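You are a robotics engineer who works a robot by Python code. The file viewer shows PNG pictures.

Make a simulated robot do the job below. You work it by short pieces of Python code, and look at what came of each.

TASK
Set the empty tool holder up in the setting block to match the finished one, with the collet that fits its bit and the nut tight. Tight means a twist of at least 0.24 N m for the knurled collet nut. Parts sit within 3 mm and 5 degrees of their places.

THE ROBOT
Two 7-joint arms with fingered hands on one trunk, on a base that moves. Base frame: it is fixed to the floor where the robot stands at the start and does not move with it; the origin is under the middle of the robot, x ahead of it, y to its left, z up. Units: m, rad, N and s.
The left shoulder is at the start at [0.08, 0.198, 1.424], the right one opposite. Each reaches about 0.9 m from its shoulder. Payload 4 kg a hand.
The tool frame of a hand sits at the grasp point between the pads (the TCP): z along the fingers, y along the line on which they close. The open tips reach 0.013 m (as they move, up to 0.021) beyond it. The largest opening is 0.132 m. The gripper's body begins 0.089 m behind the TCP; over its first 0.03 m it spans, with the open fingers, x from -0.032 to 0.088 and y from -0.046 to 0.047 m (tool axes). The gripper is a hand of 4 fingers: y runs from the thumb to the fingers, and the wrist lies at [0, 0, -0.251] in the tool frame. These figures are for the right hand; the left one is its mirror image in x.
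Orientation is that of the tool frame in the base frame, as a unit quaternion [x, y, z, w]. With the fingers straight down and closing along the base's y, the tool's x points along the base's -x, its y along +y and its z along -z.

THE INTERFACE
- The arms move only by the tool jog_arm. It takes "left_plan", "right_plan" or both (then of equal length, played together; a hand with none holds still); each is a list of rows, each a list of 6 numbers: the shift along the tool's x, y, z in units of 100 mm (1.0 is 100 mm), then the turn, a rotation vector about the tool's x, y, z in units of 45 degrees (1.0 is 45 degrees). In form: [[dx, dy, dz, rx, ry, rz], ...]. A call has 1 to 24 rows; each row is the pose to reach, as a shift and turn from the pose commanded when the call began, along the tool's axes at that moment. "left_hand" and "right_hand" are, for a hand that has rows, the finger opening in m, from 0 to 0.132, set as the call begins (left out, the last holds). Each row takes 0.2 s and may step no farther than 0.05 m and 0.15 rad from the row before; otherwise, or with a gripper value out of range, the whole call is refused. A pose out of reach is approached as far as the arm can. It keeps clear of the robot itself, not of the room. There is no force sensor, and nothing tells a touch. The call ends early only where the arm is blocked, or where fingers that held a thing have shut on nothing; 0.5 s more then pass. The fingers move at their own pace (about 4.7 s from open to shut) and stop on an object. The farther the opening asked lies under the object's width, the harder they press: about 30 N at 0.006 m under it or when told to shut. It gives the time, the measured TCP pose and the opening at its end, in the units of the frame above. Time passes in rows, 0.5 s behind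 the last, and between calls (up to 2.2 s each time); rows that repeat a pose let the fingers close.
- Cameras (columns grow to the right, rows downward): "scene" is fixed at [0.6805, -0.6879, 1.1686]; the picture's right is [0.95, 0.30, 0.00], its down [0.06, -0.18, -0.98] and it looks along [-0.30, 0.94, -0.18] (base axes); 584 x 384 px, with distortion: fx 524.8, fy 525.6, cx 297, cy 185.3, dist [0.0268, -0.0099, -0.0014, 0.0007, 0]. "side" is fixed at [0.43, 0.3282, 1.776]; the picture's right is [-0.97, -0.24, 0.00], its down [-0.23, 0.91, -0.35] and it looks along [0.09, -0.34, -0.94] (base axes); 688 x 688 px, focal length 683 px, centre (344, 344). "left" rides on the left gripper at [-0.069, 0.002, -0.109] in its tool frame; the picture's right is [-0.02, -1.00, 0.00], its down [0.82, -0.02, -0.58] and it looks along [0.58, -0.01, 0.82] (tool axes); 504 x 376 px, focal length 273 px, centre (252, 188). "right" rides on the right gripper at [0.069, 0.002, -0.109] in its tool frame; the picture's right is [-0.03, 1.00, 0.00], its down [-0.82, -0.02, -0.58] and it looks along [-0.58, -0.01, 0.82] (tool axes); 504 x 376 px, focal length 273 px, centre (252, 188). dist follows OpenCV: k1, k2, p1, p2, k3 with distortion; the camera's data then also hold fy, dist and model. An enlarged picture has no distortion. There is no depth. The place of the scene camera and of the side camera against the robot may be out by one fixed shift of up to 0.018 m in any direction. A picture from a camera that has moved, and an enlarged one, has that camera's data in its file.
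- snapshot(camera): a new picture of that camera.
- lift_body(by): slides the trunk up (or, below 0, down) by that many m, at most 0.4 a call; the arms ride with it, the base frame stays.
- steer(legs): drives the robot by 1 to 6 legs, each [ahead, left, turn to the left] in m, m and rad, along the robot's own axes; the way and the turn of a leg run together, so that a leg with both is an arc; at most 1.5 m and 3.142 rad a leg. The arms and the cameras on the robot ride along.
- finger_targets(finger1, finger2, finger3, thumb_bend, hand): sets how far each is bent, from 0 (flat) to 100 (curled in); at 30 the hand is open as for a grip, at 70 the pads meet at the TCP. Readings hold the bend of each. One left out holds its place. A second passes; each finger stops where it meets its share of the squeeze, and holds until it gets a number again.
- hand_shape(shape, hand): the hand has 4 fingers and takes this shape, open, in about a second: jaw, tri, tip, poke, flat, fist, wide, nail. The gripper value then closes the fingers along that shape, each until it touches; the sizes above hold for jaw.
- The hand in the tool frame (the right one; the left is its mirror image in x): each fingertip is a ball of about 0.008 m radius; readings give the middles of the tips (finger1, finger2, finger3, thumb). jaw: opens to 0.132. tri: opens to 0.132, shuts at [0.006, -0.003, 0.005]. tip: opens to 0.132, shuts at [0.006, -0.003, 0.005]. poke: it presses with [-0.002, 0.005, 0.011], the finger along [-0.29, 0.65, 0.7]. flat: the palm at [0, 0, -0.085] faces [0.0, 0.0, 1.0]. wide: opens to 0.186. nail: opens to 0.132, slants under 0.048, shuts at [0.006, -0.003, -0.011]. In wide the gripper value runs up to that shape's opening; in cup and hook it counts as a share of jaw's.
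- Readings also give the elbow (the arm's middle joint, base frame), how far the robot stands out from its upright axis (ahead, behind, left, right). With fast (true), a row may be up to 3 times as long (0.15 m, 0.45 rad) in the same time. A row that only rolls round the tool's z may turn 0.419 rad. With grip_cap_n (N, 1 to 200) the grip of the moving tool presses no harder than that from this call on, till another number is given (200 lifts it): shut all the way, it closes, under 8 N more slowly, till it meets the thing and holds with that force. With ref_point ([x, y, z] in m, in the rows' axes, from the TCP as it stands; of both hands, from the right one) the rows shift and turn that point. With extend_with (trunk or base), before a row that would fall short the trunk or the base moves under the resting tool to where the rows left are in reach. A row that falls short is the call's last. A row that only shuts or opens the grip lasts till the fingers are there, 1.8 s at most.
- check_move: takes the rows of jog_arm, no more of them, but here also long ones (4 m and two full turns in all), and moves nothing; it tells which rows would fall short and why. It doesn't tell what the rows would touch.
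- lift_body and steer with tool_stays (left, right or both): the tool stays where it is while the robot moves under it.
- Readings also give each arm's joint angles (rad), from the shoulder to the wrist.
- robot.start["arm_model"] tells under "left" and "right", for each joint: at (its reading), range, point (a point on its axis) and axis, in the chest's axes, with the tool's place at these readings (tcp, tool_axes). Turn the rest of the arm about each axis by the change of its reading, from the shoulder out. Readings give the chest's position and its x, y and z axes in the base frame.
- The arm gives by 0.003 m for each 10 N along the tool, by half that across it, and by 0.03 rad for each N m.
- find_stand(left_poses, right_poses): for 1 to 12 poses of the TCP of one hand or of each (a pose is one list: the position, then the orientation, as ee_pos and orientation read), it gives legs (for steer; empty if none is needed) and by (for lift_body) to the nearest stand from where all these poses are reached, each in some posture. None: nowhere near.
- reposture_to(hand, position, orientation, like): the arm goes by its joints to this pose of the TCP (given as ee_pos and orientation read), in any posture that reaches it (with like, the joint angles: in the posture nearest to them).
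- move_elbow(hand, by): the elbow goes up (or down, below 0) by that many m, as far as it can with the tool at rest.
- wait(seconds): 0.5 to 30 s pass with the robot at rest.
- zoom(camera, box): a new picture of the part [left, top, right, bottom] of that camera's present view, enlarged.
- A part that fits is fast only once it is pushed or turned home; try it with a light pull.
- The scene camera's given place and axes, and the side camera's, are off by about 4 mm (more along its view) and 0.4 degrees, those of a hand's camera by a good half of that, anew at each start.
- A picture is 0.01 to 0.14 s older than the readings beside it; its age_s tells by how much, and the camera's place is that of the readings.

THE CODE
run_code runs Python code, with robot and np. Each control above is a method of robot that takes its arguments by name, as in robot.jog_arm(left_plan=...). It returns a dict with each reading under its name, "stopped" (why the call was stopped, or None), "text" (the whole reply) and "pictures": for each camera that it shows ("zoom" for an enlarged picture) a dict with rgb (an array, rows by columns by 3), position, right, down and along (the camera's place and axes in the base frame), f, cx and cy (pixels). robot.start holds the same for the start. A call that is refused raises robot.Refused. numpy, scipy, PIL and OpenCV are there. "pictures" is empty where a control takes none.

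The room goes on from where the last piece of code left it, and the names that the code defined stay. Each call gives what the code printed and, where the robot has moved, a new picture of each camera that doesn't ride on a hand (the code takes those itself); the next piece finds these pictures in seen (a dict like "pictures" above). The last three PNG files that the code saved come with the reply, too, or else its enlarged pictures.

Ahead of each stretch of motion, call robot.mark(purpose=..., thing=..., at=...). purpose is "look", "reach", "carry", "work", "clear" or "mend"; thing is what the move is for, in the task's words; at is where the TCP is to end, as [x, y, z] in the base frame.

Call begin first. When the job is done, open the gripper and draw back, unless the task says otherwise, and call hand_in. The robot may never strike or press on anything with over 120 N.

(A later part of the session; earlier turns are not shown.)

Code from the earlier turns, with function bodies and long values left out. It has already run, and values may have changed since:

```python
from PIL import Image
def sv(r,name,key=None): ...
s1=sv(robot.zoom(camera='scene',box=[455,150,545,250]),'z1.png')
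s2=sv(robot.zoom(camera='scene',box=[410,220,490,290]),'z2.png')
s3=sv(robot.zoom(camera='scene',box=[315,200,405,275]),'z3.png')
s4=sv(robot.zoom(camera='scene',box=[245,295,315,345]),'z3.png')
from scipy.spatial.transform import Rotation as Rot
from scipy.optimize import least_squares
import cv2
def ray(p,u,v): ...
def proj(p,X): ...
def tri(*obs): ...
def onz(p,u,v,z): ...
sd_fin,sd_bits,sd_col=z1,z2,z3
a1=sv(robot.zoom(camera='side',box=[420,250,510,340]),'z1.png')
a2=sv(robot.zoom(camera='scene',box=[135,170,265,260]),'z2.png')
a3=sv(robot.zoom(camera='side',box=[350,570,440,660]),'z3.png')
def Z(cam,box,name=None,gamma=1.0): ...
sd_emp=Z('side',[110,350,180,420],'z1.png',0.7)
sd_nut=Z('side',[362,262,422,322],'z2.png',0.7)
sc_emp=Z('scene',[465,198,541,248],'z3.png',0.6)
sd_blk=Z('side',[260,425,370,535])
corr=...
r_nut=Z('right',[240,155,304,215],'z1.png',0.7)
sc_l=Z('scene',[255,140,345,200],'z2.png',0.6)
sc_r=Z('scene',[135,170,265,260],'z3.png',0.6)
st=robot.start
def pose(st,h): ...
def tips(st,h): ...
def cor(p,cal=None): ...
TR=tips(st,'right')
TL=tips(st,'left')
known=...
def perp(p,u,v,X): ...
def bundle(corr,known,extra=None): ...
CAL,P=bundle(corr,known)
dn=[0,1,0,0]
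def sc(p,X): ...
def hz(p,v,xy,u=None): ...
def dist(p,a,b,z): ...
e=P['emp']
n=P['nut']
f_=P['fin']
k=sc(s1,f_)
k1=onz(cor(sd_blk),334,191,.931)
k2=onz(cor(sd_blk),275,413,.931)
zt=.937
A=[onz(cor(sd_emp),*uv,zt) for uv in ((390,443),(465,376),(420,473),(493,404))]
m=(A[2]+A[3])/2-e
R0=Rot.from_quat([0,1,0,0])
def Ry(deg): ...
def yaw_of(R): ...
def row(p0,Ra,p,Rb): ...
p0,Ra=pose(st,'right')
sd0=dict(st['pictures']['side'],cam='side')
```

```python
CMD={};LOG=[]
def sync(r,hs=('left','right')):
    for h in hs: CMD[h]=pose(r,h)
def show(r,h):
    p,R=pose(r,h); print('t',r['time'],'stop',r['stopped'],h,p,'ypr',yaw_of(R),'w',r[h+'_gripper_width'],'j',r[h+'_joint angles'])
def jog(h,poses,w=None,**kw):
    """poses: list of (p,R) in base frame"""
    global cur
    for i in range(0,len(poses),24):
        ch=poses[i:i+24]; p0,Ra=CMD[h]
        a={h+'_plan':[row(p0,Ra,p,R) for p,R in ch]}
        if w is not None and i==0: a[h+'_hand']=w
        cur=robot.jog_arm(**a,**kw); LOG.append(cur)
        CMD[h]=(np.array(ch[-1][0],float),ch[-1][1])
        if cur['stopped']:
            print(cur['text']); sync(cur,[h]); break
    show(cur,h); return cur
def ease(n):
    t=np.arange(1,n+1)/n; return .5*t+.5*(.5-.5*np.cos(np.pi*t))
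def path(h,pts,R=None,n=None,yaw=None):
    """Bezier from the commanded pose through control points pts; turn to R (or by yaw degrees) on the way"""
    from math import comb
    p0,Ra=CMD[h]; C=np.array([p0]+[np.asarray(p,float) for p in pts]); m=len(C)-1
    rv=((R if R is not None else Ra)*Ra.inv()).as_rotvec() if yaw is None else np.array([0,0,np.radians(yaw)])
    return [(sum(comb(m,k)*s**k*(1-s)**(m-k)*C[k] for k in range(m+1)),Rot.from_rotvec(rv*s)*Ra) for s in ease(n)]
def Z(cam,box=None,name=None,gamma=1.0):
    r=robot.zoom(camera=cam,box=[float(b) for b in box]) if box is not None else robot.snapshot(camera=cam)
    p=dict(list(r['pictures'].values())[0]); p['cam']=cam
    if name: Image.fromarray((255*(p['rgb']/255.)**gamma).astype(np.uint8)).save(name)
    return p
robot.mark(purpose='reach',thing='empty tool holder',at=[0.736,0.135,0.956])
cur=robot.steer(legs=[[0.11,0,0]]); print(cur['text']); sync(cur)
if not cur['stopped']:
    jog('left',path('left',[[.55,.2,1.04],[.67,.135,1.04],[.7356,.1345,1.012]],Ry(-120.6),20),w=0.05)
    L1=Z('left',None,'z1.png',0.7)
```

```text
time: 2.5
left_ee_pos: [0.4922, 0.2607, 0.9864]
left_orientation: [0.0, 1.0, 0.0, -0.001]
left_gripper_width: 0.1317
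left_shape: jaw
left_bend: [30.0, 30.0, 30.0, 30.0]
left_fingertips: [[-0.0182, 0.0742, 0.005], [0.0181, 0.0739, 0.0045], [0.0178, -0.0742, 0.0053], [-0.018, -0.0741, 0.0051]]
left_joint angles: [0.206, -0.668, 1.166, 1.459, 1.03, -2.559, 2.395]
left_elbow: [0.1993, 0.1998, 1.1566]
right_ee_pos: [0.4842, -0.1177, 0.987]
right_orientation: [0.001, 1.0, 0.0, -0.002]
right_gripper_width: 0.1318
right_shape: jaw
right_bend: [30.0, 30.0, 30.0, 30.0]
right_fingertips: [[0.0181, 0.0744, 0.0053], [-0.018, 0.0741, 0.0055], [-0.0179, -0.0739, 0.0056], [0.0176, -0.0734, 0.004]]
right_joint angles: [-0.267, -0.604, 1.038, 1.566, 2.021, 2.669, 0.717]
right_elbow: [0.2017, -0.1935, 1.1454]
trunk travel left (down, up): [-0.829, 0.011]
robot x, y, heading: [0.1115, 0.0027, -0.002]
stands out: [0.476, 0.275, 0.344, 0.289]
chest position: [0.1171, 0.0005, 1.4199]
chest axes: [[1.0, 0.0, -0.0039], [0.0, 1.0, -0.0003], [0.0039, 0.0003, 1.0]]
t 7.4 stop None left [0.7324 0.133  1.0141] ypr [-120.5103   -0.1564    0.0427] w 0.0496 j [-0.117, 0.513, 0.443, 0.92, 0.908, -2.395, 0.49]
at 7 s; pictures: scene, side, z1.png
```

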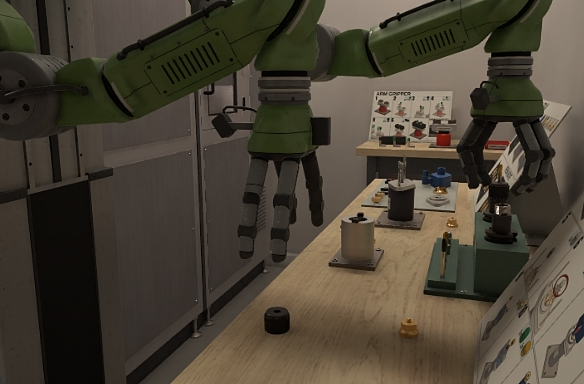

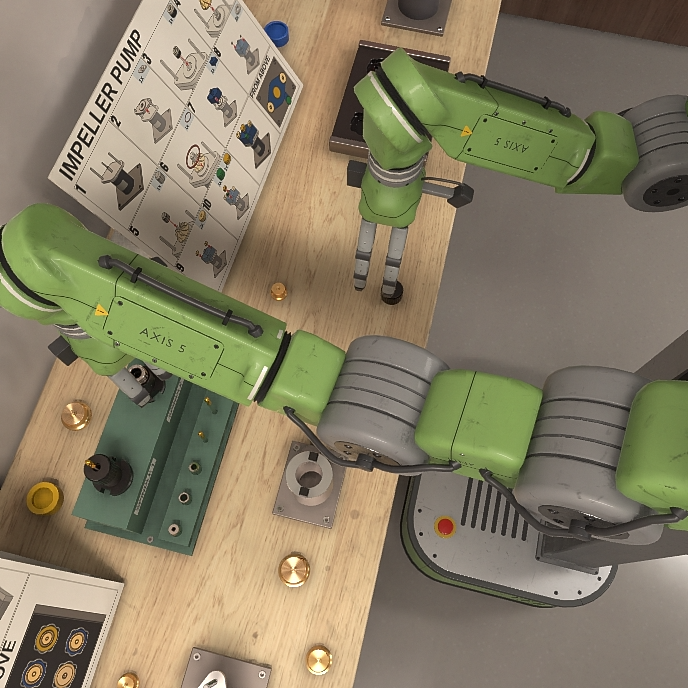

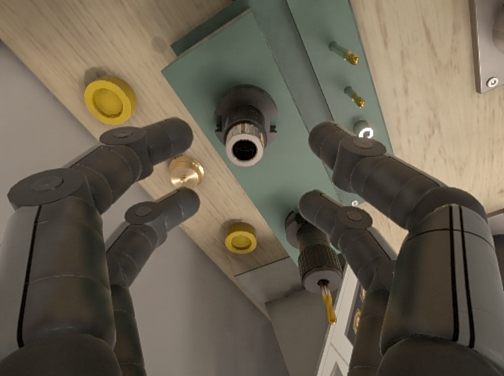

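```python
r=robot.snapshot(camera='left');print(r['text']);print(cur['text'])
print({k:v for k,v in L1.items() if k!='rgb'})
La=Z('left',[180,78,310,175],'z1.png',0.7)
Lb=Z('left',[130,100,370,240],'z2.png',0.7)
Sa=Z('scene',[455,160,560,228],'z3.png',0.6)
T=tips(cur,'left');st1=cur
print(proj(cor(La),P['emp']),proj(cor(Lb),T),proj(cor(Sa),T))
```

```text
taken
time: 7.4
left_ee_pos: [0.7324, 0.133, 1.0141]
left_orientation: [0.868, 0.496, -0.001, 0.001]
left_gripper_width: 0.0496
left_shape: jaw
left_bend: [55.0, 55.0, 55.0, 55.0]
left_fingertips: [[-0.0174, 0.0339, 0.0048], [0.0184, 0.0323, 0.0053], [0.0184, -0.033, 0.0044], [-0.018, -0.0334, 0.005]]
left_joint angles: [-0.117, 0.513, 0.443, 0.92, 0.908, -2.395, 0.49]
left_elbow: [0.4268, 0.1661, 1.2107]
right_ee_pos: [0.4827, -0.1188, 0.9866]
right_orientation: [0.001, 1.0, 0.0, -0.001]
right_gripper_width: 0.1318
right_shape: jaw
right_bend: [30.0, 30.0, 30.0, 30.0]
right_fingertips: [[0.0181, 0.0744, 0.0053], [-0.018, 0.0741, 0.0055], [-0.0179, -0.0739, 0.0056], [0.0176, -0.0734, 0.004]]
right_joint angles: [-0.269, -0.592, 1.009, 1.585, 2.021, 2.667, 0.719]
right_elbow: [0.1967, -0.1966, 1.1453]
left joints allow a turn about the tool's z of: [3.491, -2.793]
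trunk travel left (down, up): [-0.829, 0.011]
robot x, y, heading: [0.1111, 0.0027, -0.002]
stands out: [0.693, 0.275, 0.275, 0.289]
chest position: [0.1144, 0.0004, 1.4233]
chest axes: [[1.0, 0.0, -0.0023], [0.0, 1.0, 0.0001], [0.0023, -0.0001, 1.0]]
{'position': array([0.6975, 0.0732, 1.1241]), 'right': array([-0.8733,  0.4872,  0.0025]), 'down': array([0.3992, 0.7126, 0.577 ]), 'along': array([ 0.2793,  0.5049, -0.8168]), 'f': 273.3, 'cx': 252.0, 'cy': 188.0, 'age_s': 0.041, 'cam': 'left'}
[254.4894 264.5918] [[ 92.4496 111.6642]
 [119.4656 243.4647]
 [378.9546 250.0109]
 [405.1566 115.1326]] [[355.9741 172.7882]
 [415.5158 155.4959]
 [181.3877 118.6754]
 [109.8933 137.077 ]]
at 7 s; pictures: z1.png, z2.png, z3.png
```

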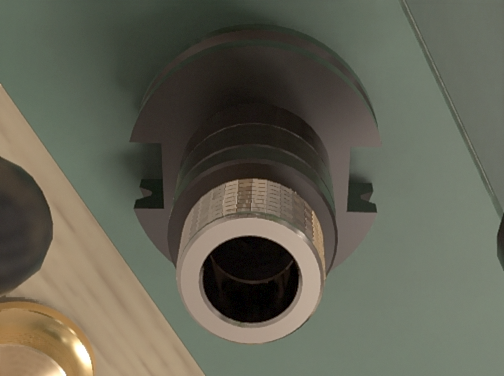

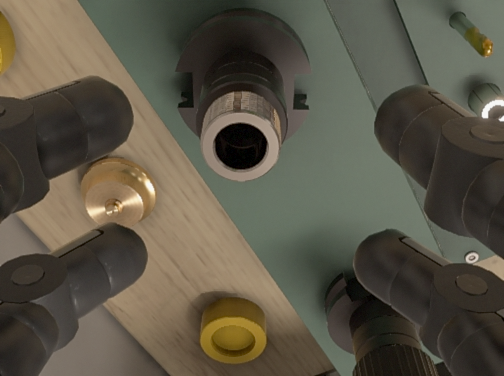

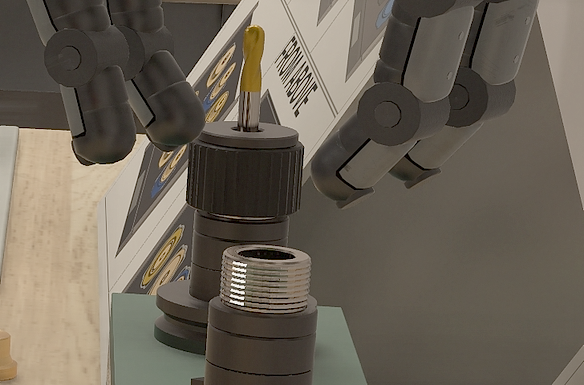

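```python
def overlay(p,name,balls=(),rings=(),gamma=0.7,up=2,rb=.008):
    q=cor(p); im=(255*(p['rgb']/255.)**gamma).astype(np.uint8)
    im=cv2.resize(im,None,fx=up,fy=up,interpolation=cv2.INTER_CUBIC)
    t=np.linspace(0,2*np.pi,48,endpoint=False)
    def dots(X,col):
        for u,v in proj(q,X): 
            if abs(u)<5000 and abs(v)<5000: cv2.circle(im,(int(round(u*up)),int(round(v*up))),1,col,-1)
    for c in balls:
        d=c-q['position'];d/=np.linalg.norm(d);a=np.cross(d,q['down']);a/=np.linalg.norm(a);b=np.cross(d,a)
        dots(c+rb*(np.outer(np.cos(t),a)+np.outer(np.sin(t),b)),(255,0,0))
    for c,r in rings: dots(np.asarray(c)+r*np.c_[np.cos(t),np.sin(t),0*t],(0,255,255))
    Image.fromarray(im).save(name)
def ZA(cam,X,half,name=None,gamma=0.7):
    p=Z(cam); u,v=proj(cor(p),X); H,W=p['rgb'].shape[:2]; hv=half*H/W
    u=min(max(u,half),W-half); v=min(max(v,hv),H-hv)
    return Z(cam,[u-half,v-hv,u+half,v+hv],name,gamma)
TR1=tips(cur,'right')
Sb=ZA('scene',TR1.mean(0),60);overlay(Sb,'z1.png',TR1,gamma=.6)
Db=ZA('side',TR1[:2].mean(0),45);overlay(Db,'z2.png',TR1,up=1)
overlay(Sa,'z3.png',T,[(P['emp'],.011)],gamma=.6)
```

```text
at 7 s; pictures: z1.png, z2.png, z3.png
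```

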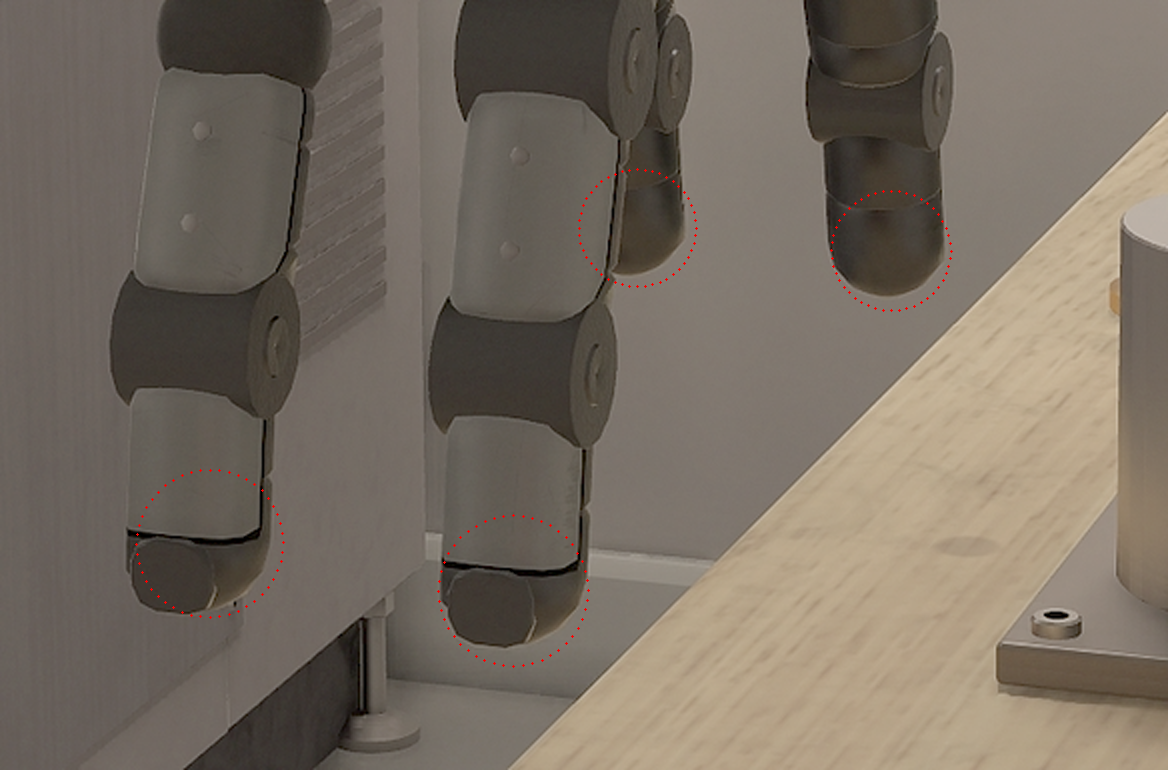

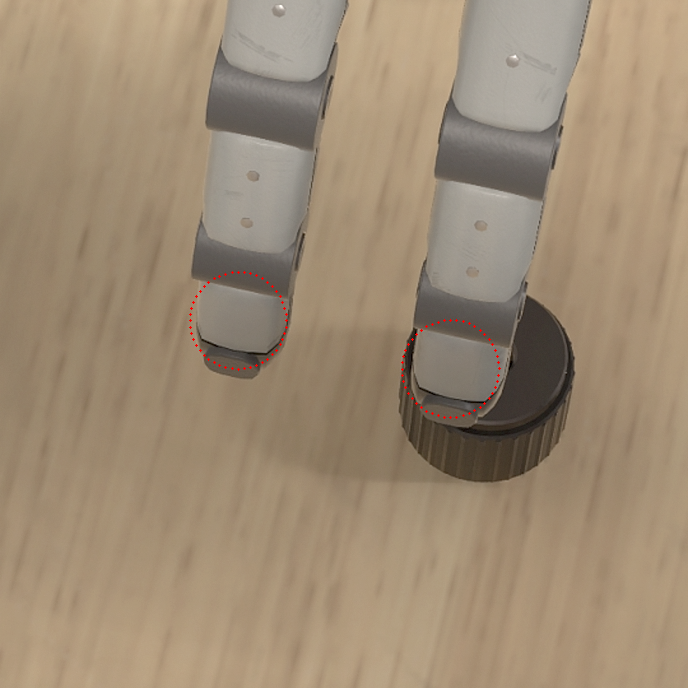

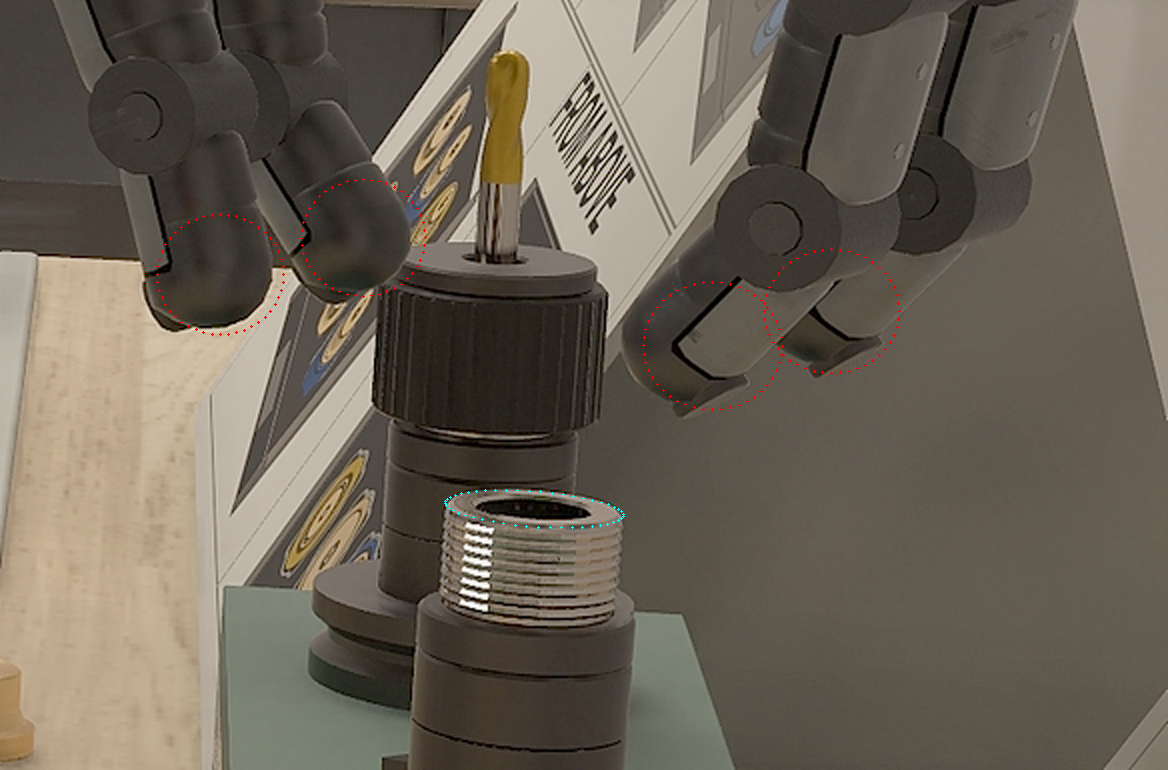

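```python
A=[onz(cor(La),*uv,.939) for uv in ((131,142),(381,147),(134,208),(377,212))]
print([np.degrees(np.arctan2(*(A[i+1]-A[i])[1::-1])) for i in (0,2)])
c0=CMD['left'][0]; d=np.array([.0049,.0015,0])
tgt=c0+d+[0,0,.962-1.0141]
jog('left',path('left',[c0+d+[0,0,-.008],c0+d+[0,0,-.03],tgt],None,7),w=0.032)
Lc=Z('left',[130,70,370,250],'z1.png',0.7)
Sc=Z('scene',[450,180,560,252]); overlay(Sc,'z2.png',tips(cur,'left'),gamma=.6)
print(cur['left_fingertips'])
```

```text
[np.float64(149.60955913542585), np.float64(149.77163622242225)]
t 9.1 stop None left [0.7355 0.1359 0.9621] ypr [-120.5102   -0.0995   -0.0569] w 0.0323 j [-0.112, 0.565, 0.295, 0.878, 0.756, -2.162, 0.335]
[[-0.0187, 0.023, 0.0054], [0.018, 0.023, 0.0055], [0.0184, -0.0229, 0.0054], [-0.0179, -0.023, 0.0047]]
at 9 s; pictures: scene, side, z1.png, z2.png
```

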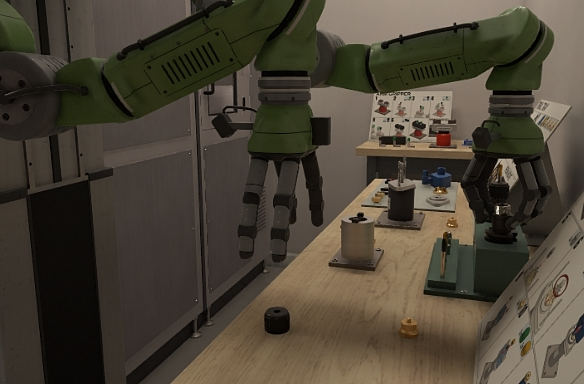

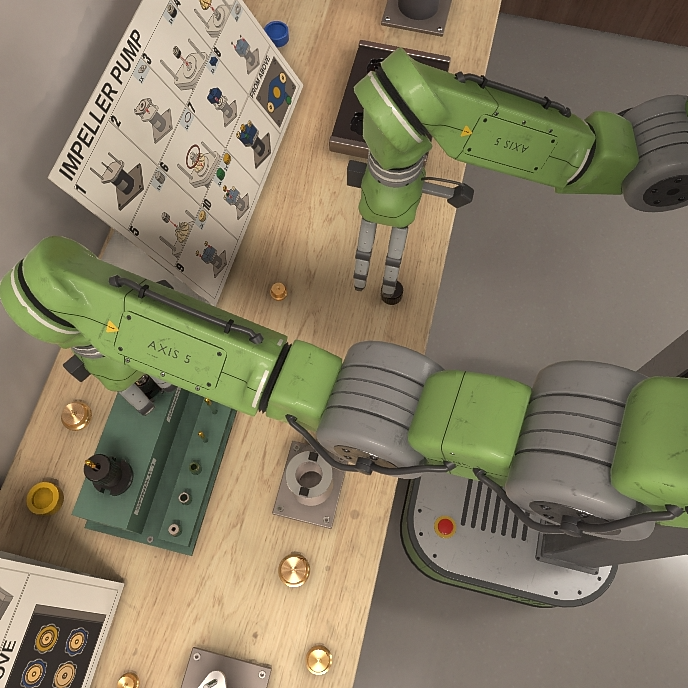

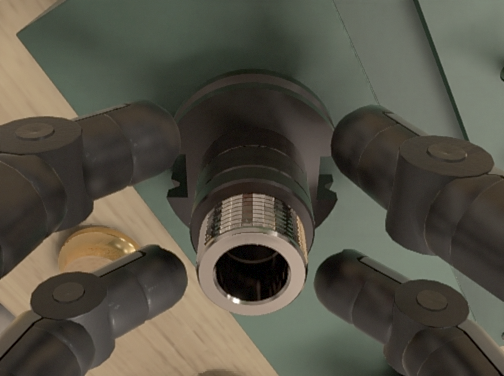

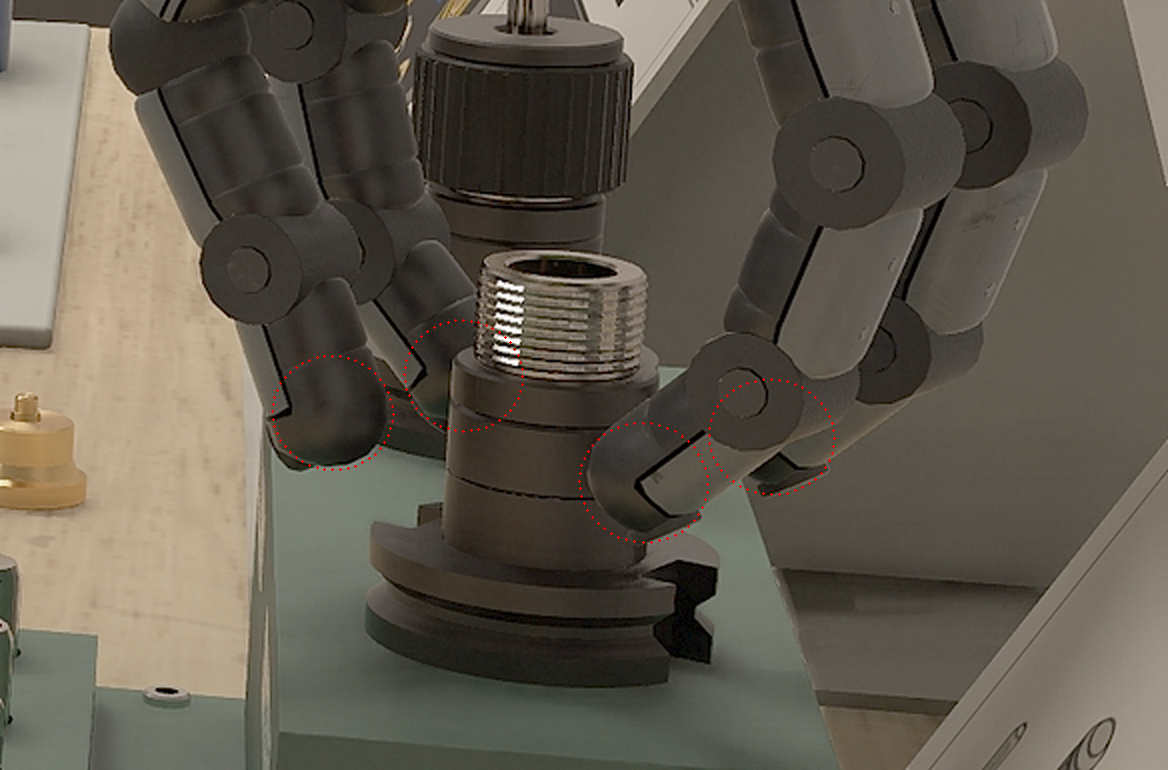

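```python
CMD['left']=(np.array([.7357,.135,.962]),CMD['left'][1])
jog('left',[CMD['left']],w=0.0,grip_cap_n=25)
print(cur['left_fingertips'],cur['left_bend'])
Ld=Z('left',[130,70,370,250],'z1.png',0.7)
Sd=Z('scene',[450,180,560,252]); overlay(Sd,'z2.png',tips(cur,'left'),gamma=.6)
```

```text
t 11.0 stop None left [0.7364 0.1356 0.9613] ypr [-120.5102   -0.0995   -0.0569] w 0.0 j [-0.113, 0.565, 0.293, 0.878, 0.752, -2.159, 0.332]
[[-0.0179, 0.0067, 0.0052], [0.0181, 0.0043, 0.0043], [0.0183, -0.0036, 0.0042], [-0.0197, -0.0048, 0.0051]] [71.0, 72.0, 72.0, 70.0]
at 11 s; pictures: scene, side, z1.png, z2.png
```

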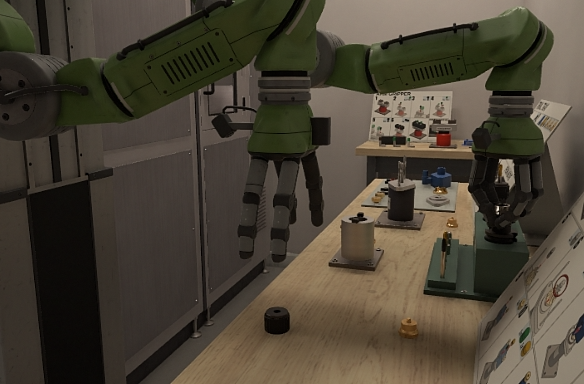

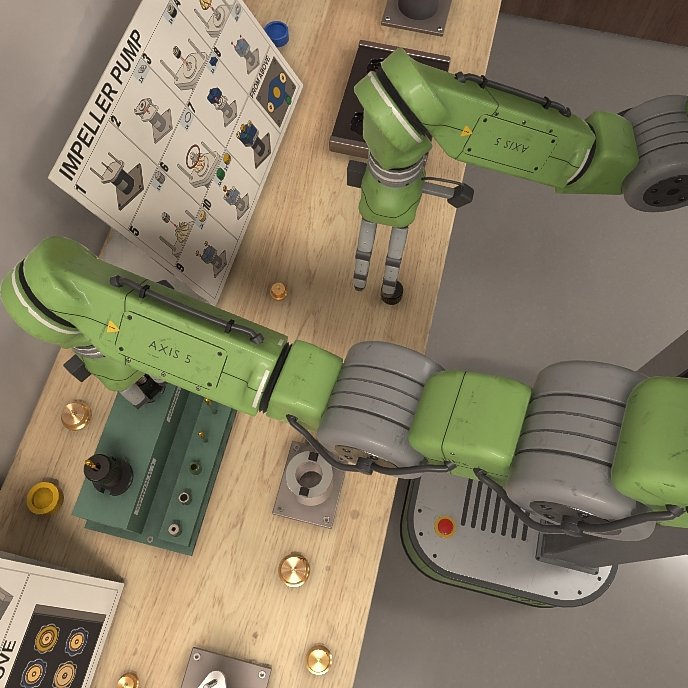

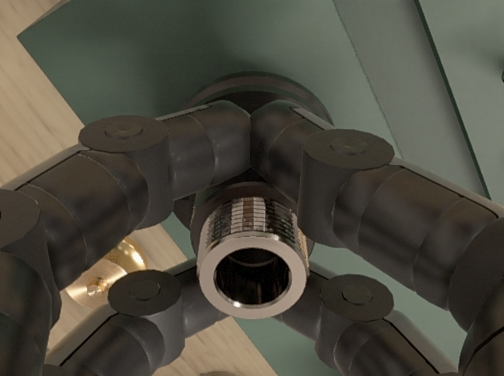

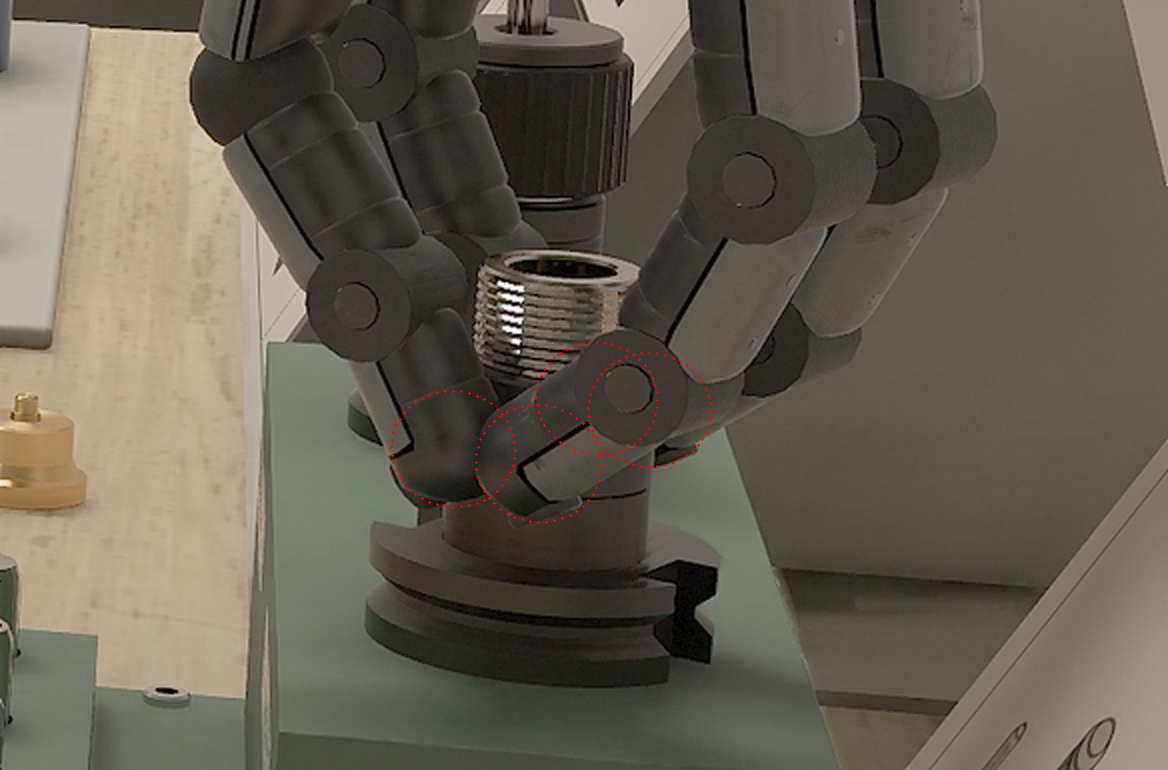

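```python
robot.mark(purpose='carry',thing='empty tool holder',at=[0.5064,0.195,0.962])
c0=CMD['left'][0]
jog('left',path('left',[c0+[0,0,.035]],None,6))
print(cur['left_fingertips'],cur['left_bend'])
Le=Z('left',[130,70,370,250],'z1.png',0.7)
Se=Z('scene',[450,175,560,247]); overlay(Se,'z2.png',tips(cur,'left'),[(P['emp']+[0,0,.035],.011),(P['emp']+[0,0,.035-.0537],.023)],gamma=.6)
```

```text
t 12.7 stop None left [0.7374 0.1359 0.9958] ypr [-120.5102   -0.0995   -0.0569] w 0.0 j [-0.112, 0.539, 0.394, 0.89, 0.843, -2.3, 0.421]
[[-0.0177, 0.0015, 0.002], [0.018, -0.0002, 0.0024], [0.0179, -0.0056, 0.0047], [-0.0201, -0.0037, 0.0044]] [73.0, 74.0, 71.0, 70.0]
at 13 s; pictures: scene, side, z1.png, z2.png
```

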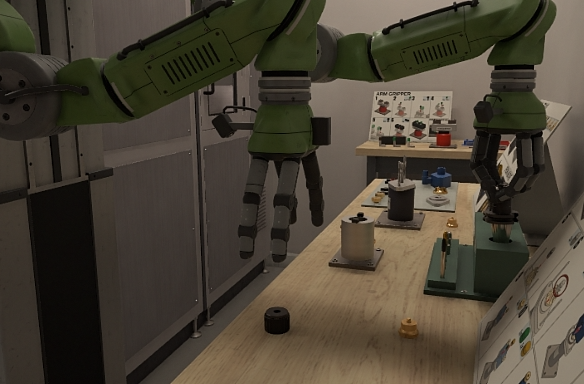

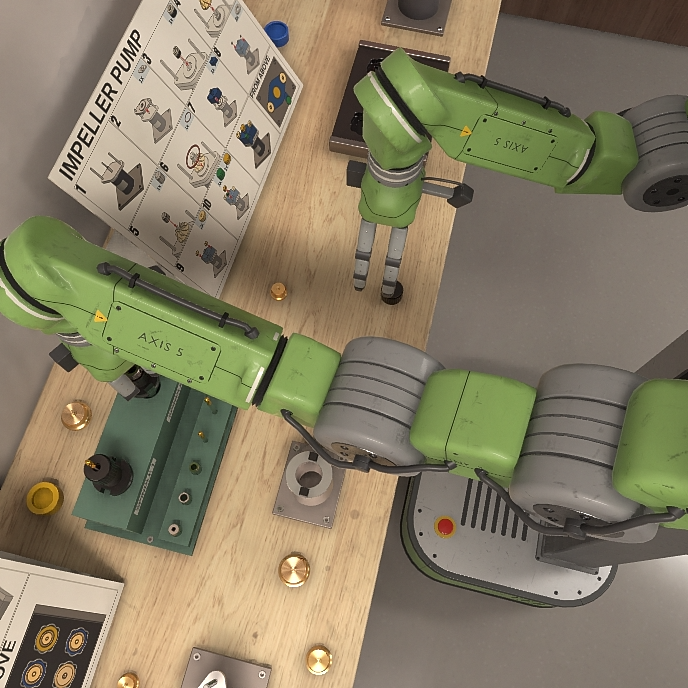

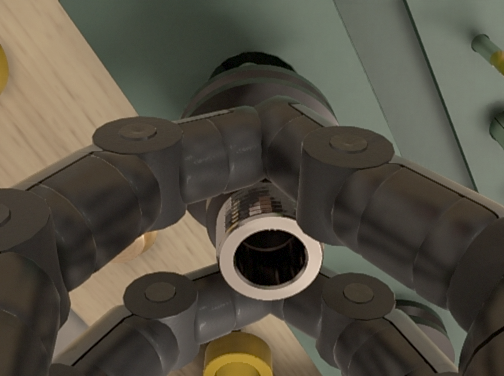

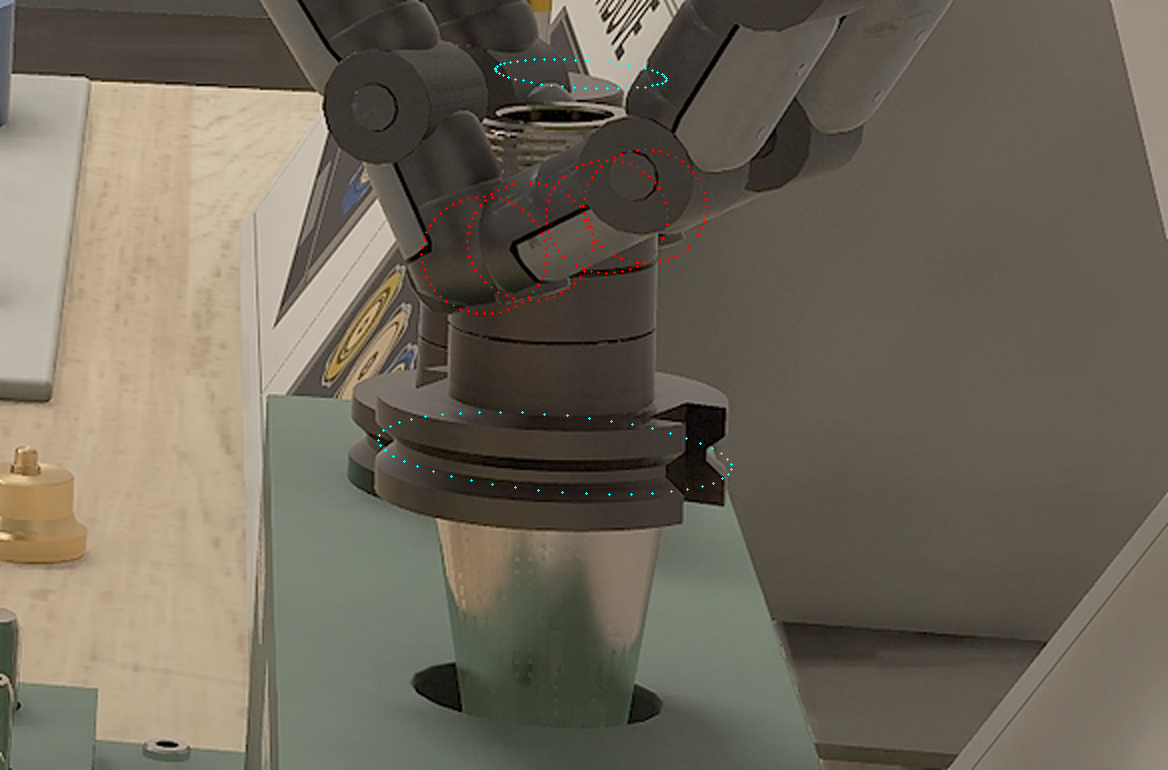

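```python
Lf=Z('left',[130,70,370,250],'z1.png',0.7)
Sf=Z('scene',[450,175,560,247]); overlay(Sf,'z2.png',tips(cur,'left'),[(P['emp']+[0,0,.035],.011),(P['emp']+[0,0,.035-.0537],.023)],gamma=.6)
print(np.abs(Sf['rgb'].astype(int)-Se['rgb']).mean())
```

```text
0.7962432544624325
at 13 s; pictures: z1.png, z2.png
```

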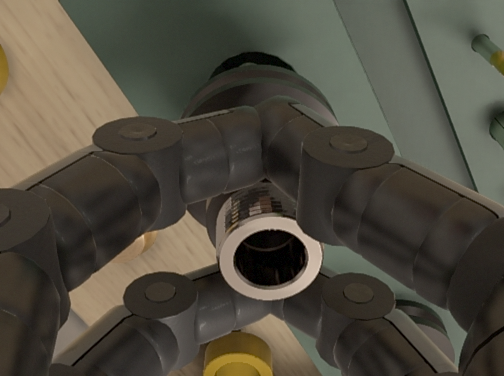

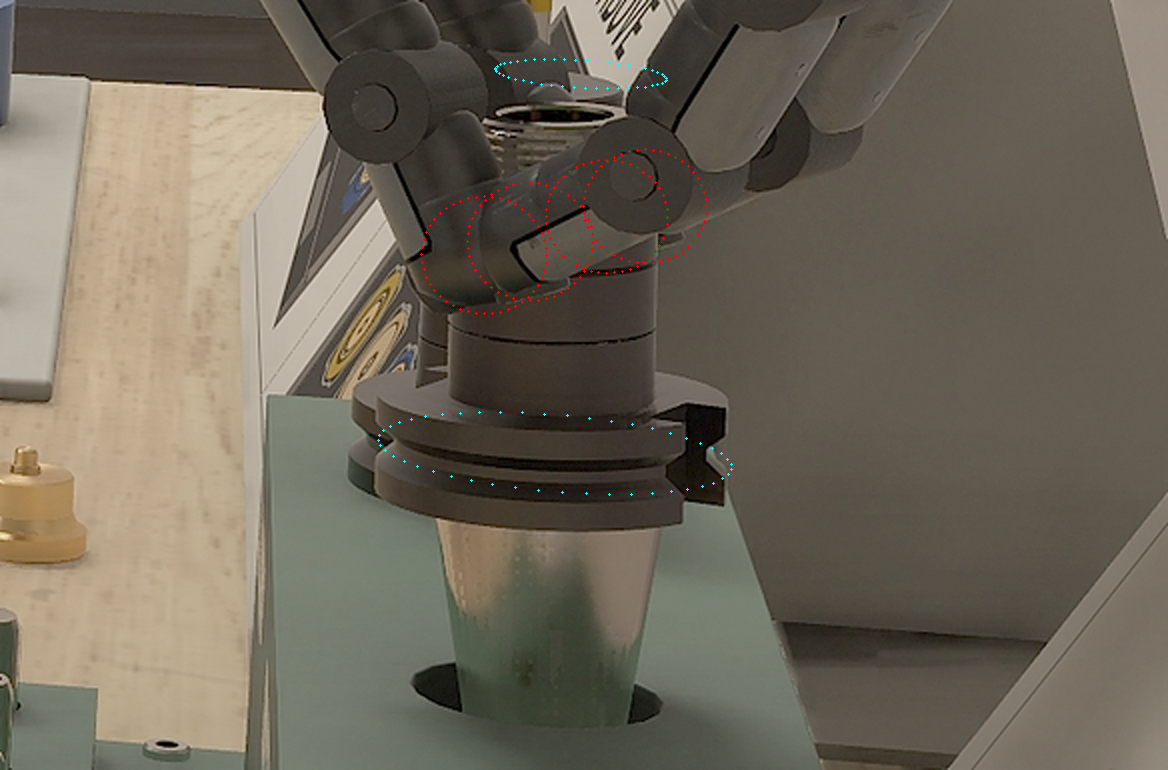

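```python
robot.mark(purpose='mend',thing='empty tool holder',at=[0.7357,0.135,0.965])
c0=CMD['left'][0]
jog('left',path('left',[c0+[0,0,-.031]],None,6))
jog('left',[CMD['left']],w=0.04)
cur=robot.hand_shape(shape='tri',hand='left');show(cur,'left')
print(cur['left_fingertips'],cur['left_bend'])
Lg=Z('left',None,'z1.png',0.7)
Sg=Z('scene',[440,165,580,257]); overlay(Sg,'z2.png',tips(cur,'left'),[(P['emp'],.011),(P['emp']+[0,0,-.0537],.023)],gamma=.6)
```

```text
t 14.4 stop None left [0.7373 0.1352 0.9655] ypr [-120.5102   -0.0995   -0.0569] w 0.0002 j [-0.113, 0.56, 0.316, 0.867, 0.759, -2.169, 0.339]
t 15.6 stop None left [0.7375 0.135  0.9656] ypr [-120.5102   -0.0995   -0.0569] w 0.041 j [-0.113, 0.56, 0.316, 0.867, 0.759, -2.168, 0.339]
t 16.5 stop None left [0.7375 0.135  0.9657] ypr [-120.5102   -0.0995   -0.0569] w 0.1245 j [-0.113, 0.56, 0.316, 0.867, 0.759, -2.168, 0.339]
[[-0.0179, 0.0725, 0.0061], [0.0171, 0.0732, 0.0063], [0.018, -0.0734, 0.0058], [-0.0181, -0.0728, 0.0057]] [31.0, 31.0, 31.0, 33.0]
at 17 s; pictures: scene, side, z1.png, z2.png
```

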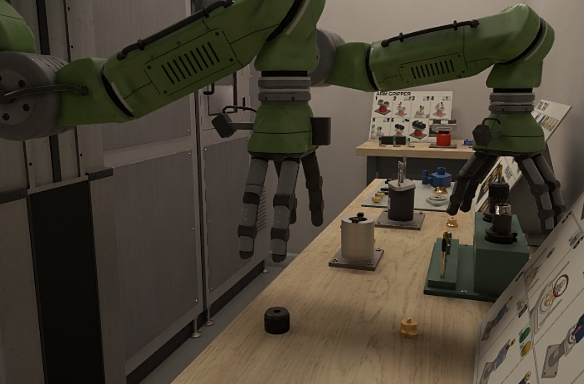

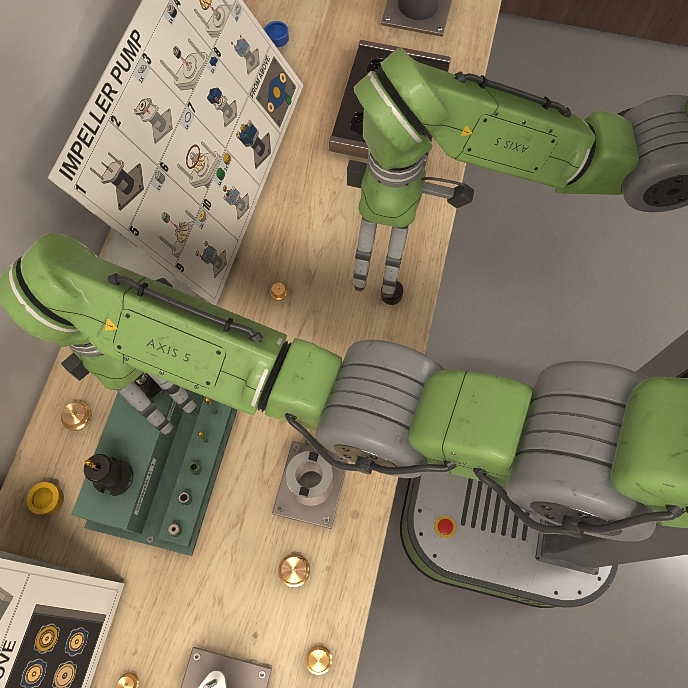

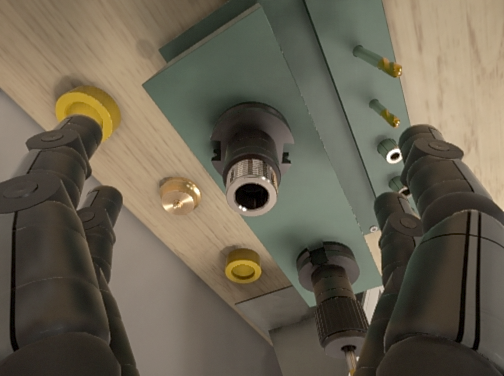

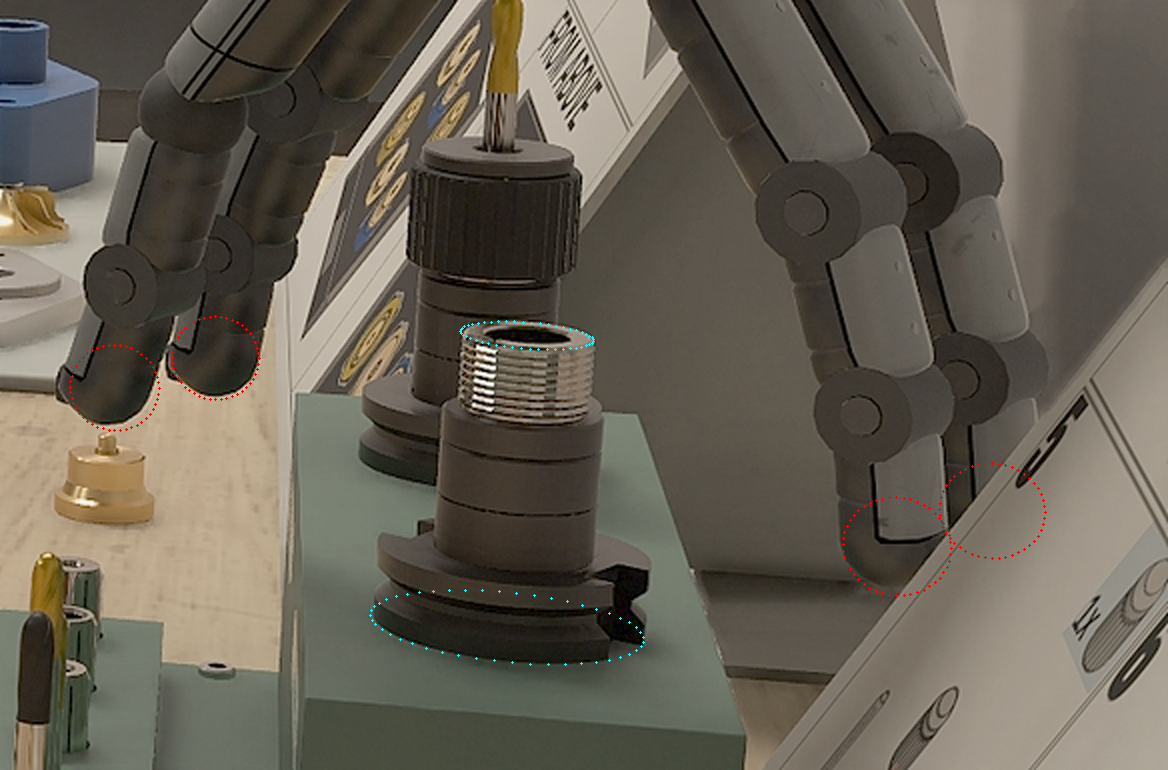

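```python
Lcol=Z('left',[345,35,430,175],'z2.png',0.8)
c0=CMD['left'][0]
jog('left',path('left',[c0+[0,0,-.004]],None,9),w=0.06)
print(cur['left_fingertips'],cur['left_bend'])
Lg=Z('left',None,'z1.png',0.7)
```

```text
t 19.9 stop None left [0.7385 0.1359 0.9631] ypr [-120.5103   -0.1564    0.0427] w 0.06 j [-0.113, 0.562, 0.309, 0.866, 0.75, -2.155, 0.33]
[[-0.0179, 0.0376, 0.0056], [0.0175, 0.0384, 0.0045], [0.0183, -0.0377, 0.0048], [-0.0177, -0.0376, 0.0054]] [52.0, 52.0, 52.0, 52.0]
at 20 s; pictures: scene, side, z2.png, z1.png
```

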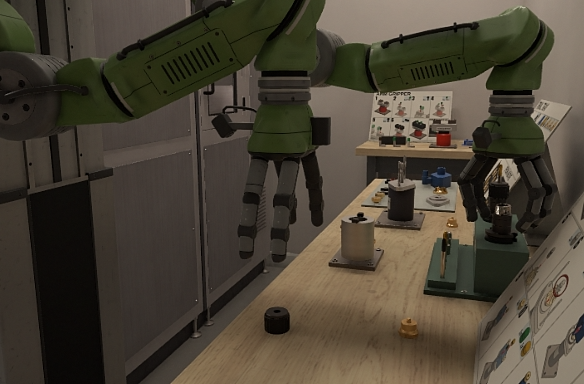

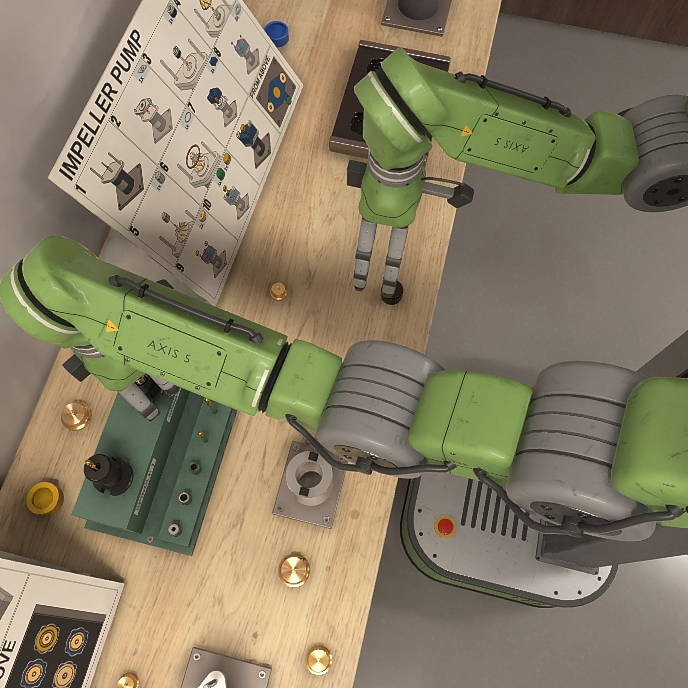

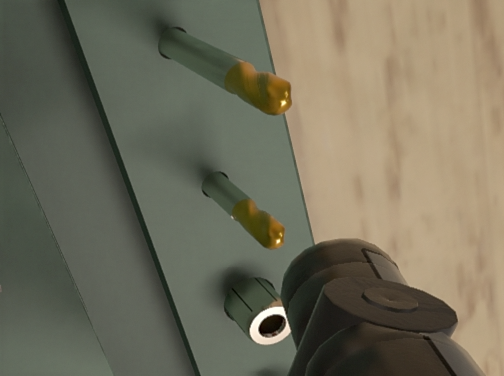

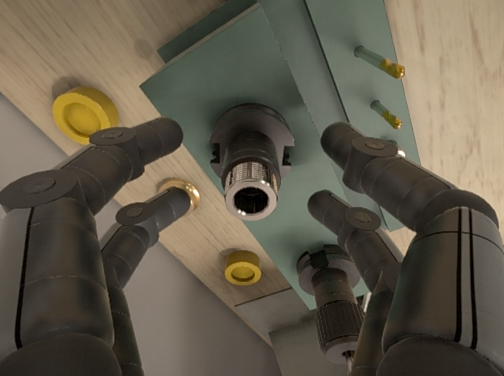

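```python
robot.mark(purpose='reach',thing='empty tool holder',at=[0.7357,0.135,0.9405])
c0=CMD['left'][0]
jog('left',path('left',[[c0[0]-.0012,c0[1]-.0007,.9405]],None,5),w=0.046)
print(cur['left_fingertips'],cur['left_bend'])
Lh=Z('left',[130,90,370,270],'z1.png',0.7)
Sh=Z('scene',[450,190,560,262]); overlay(Sh,'z2.png',tips(cur,'left'),gamma=.6)
```

```text
t 21.3 stop None left [0.7362 0.136  0.9418] ypr [-120.5102   -0.0995   -0.0569] w 0.0449 j [-0.115, 0.571, 0.264, 0.846, 0.702, -2.072, 0.283]
[[-0.0182, 0.0301, 0.0048], [0.0177, 0.0305, 0.0049], [0.0185, -0.0299, 0.0049], [-0.0183, -0.0304, 0.006]] [56.0, 56.0, 56.0, 56.0]
at 21 s; pictures: scene, side, z1.png, z2.png
```

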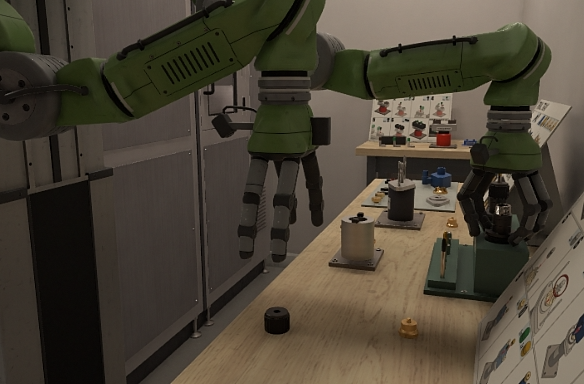

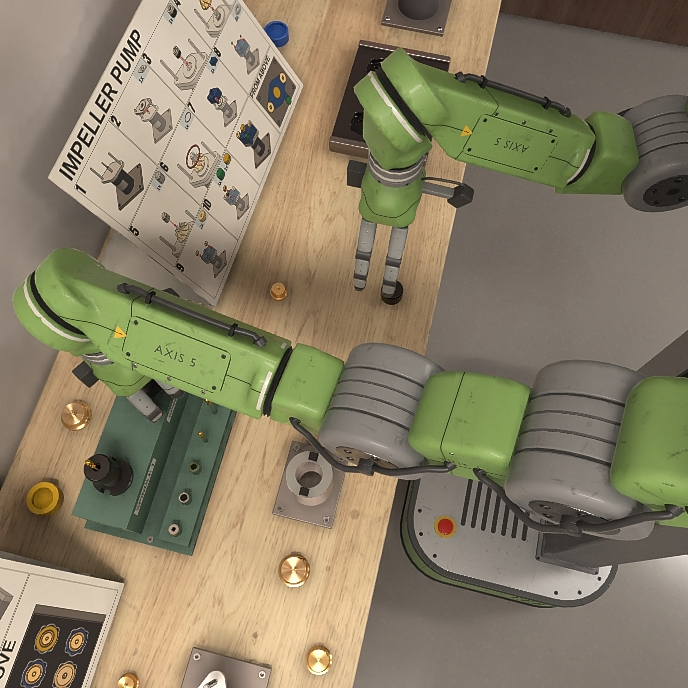

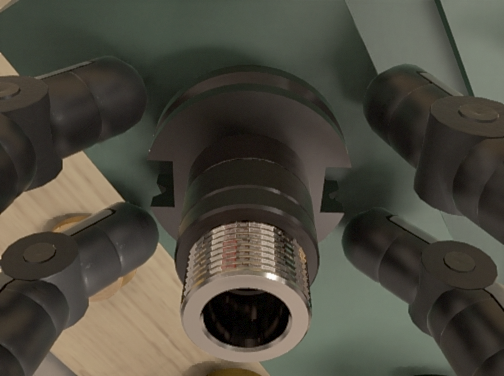

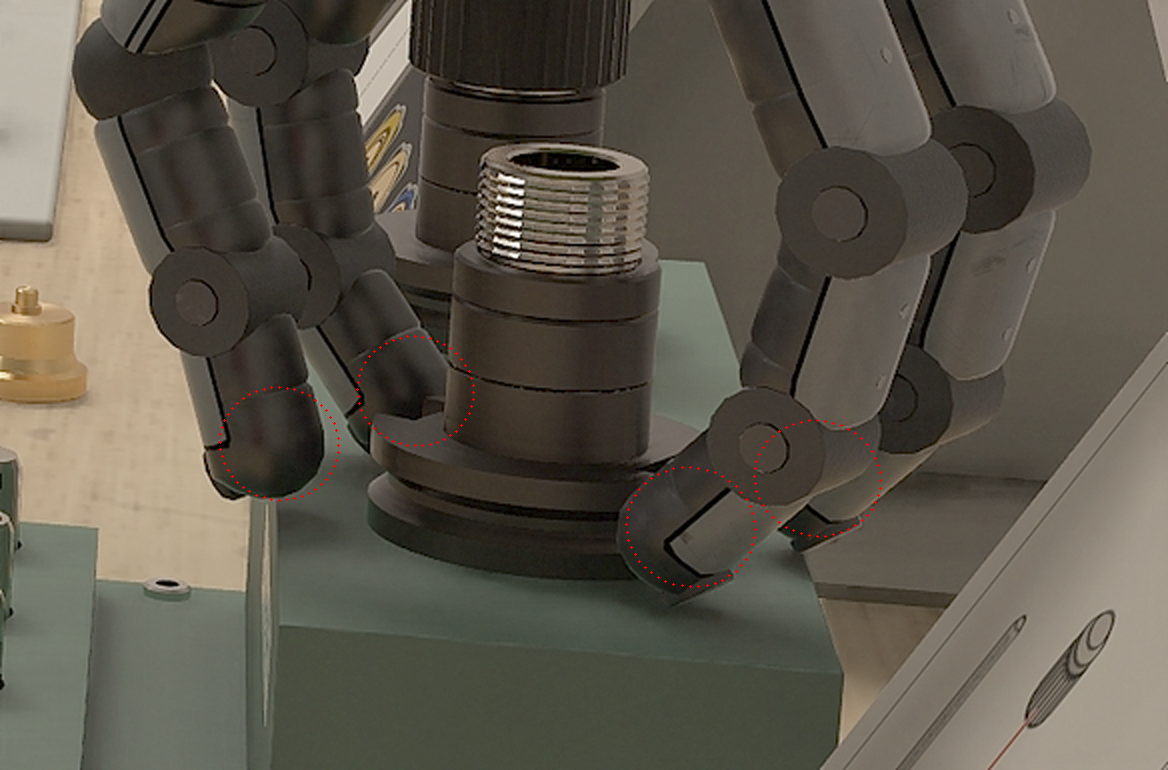

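```python
c0=CMD['left'][0]
jog('left',[(c0+[.001,-.0005,-.0005],CMD['left'][1])]*5,w=0.0,grip_cap_n=30)
print(cur['left_fingertips'],cur['left_bend'])
Li=Z('left',[130,90,370,270],'z1.png',0.7)
if cur['left_gripper_width']>0.02:
    robot.mark(purpose='carry',thing='empty tool holder',at=[0.5064,0.195,0.94])
    c0=CMD['left'][0]
    jog('left',path('left',[c0+[-.0005,0,.04]],None,6))
    print(cur['left_fingertips'],cur['left_bend'])
    Lj=Z('left',[130,90,370,270],'z2.png',0.7)
Sj=Z('scene',[450,175,560,247]); overlay(Sj,'z3.png',tips(cur,'left'),[(P['emp']+[0,0,.04],.011),(P['emp']+[0,0,.04-.0537],.023)],gamma=.6)
```

```text
t 23.3 stop None left [0.7365 0.1345 0.9388] ypr [-120.5102   -0.0995   -0.0569] w 0.0279 j [-0.115, 0.576, 0.258, 0.841, 0.696, -2.063, 0.279]
[[-0.0181, 0.0183, 0.0053], [0.018, 0.0204, 0.0043], [0.0176, -0.0211, 0.0033], [-0.0203, -0.0186, 0.0047]] [64.0, 63.0, 62.0, 62.0]
t 25.7 stop None left [0.7378 0.1347 0.9806] ypr [-120.5102   -0.2559   -0.0142] w 0.0279 j [-0.115, 0.538, 0.375, 0.871, 0.798, -2.231, 0.379]
[[-0.0181, 0.0183, 0.0053], [0.018, 0.0204, 0.0043], [0.0176, -0.0211, 0.0033], [-0.0203, -0.0186, 0.0047]] [64.0, 63.0, 62.0, 62.0]
at 26 s; pictures: scene, side, z1.png, z2.png, z3.png
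```

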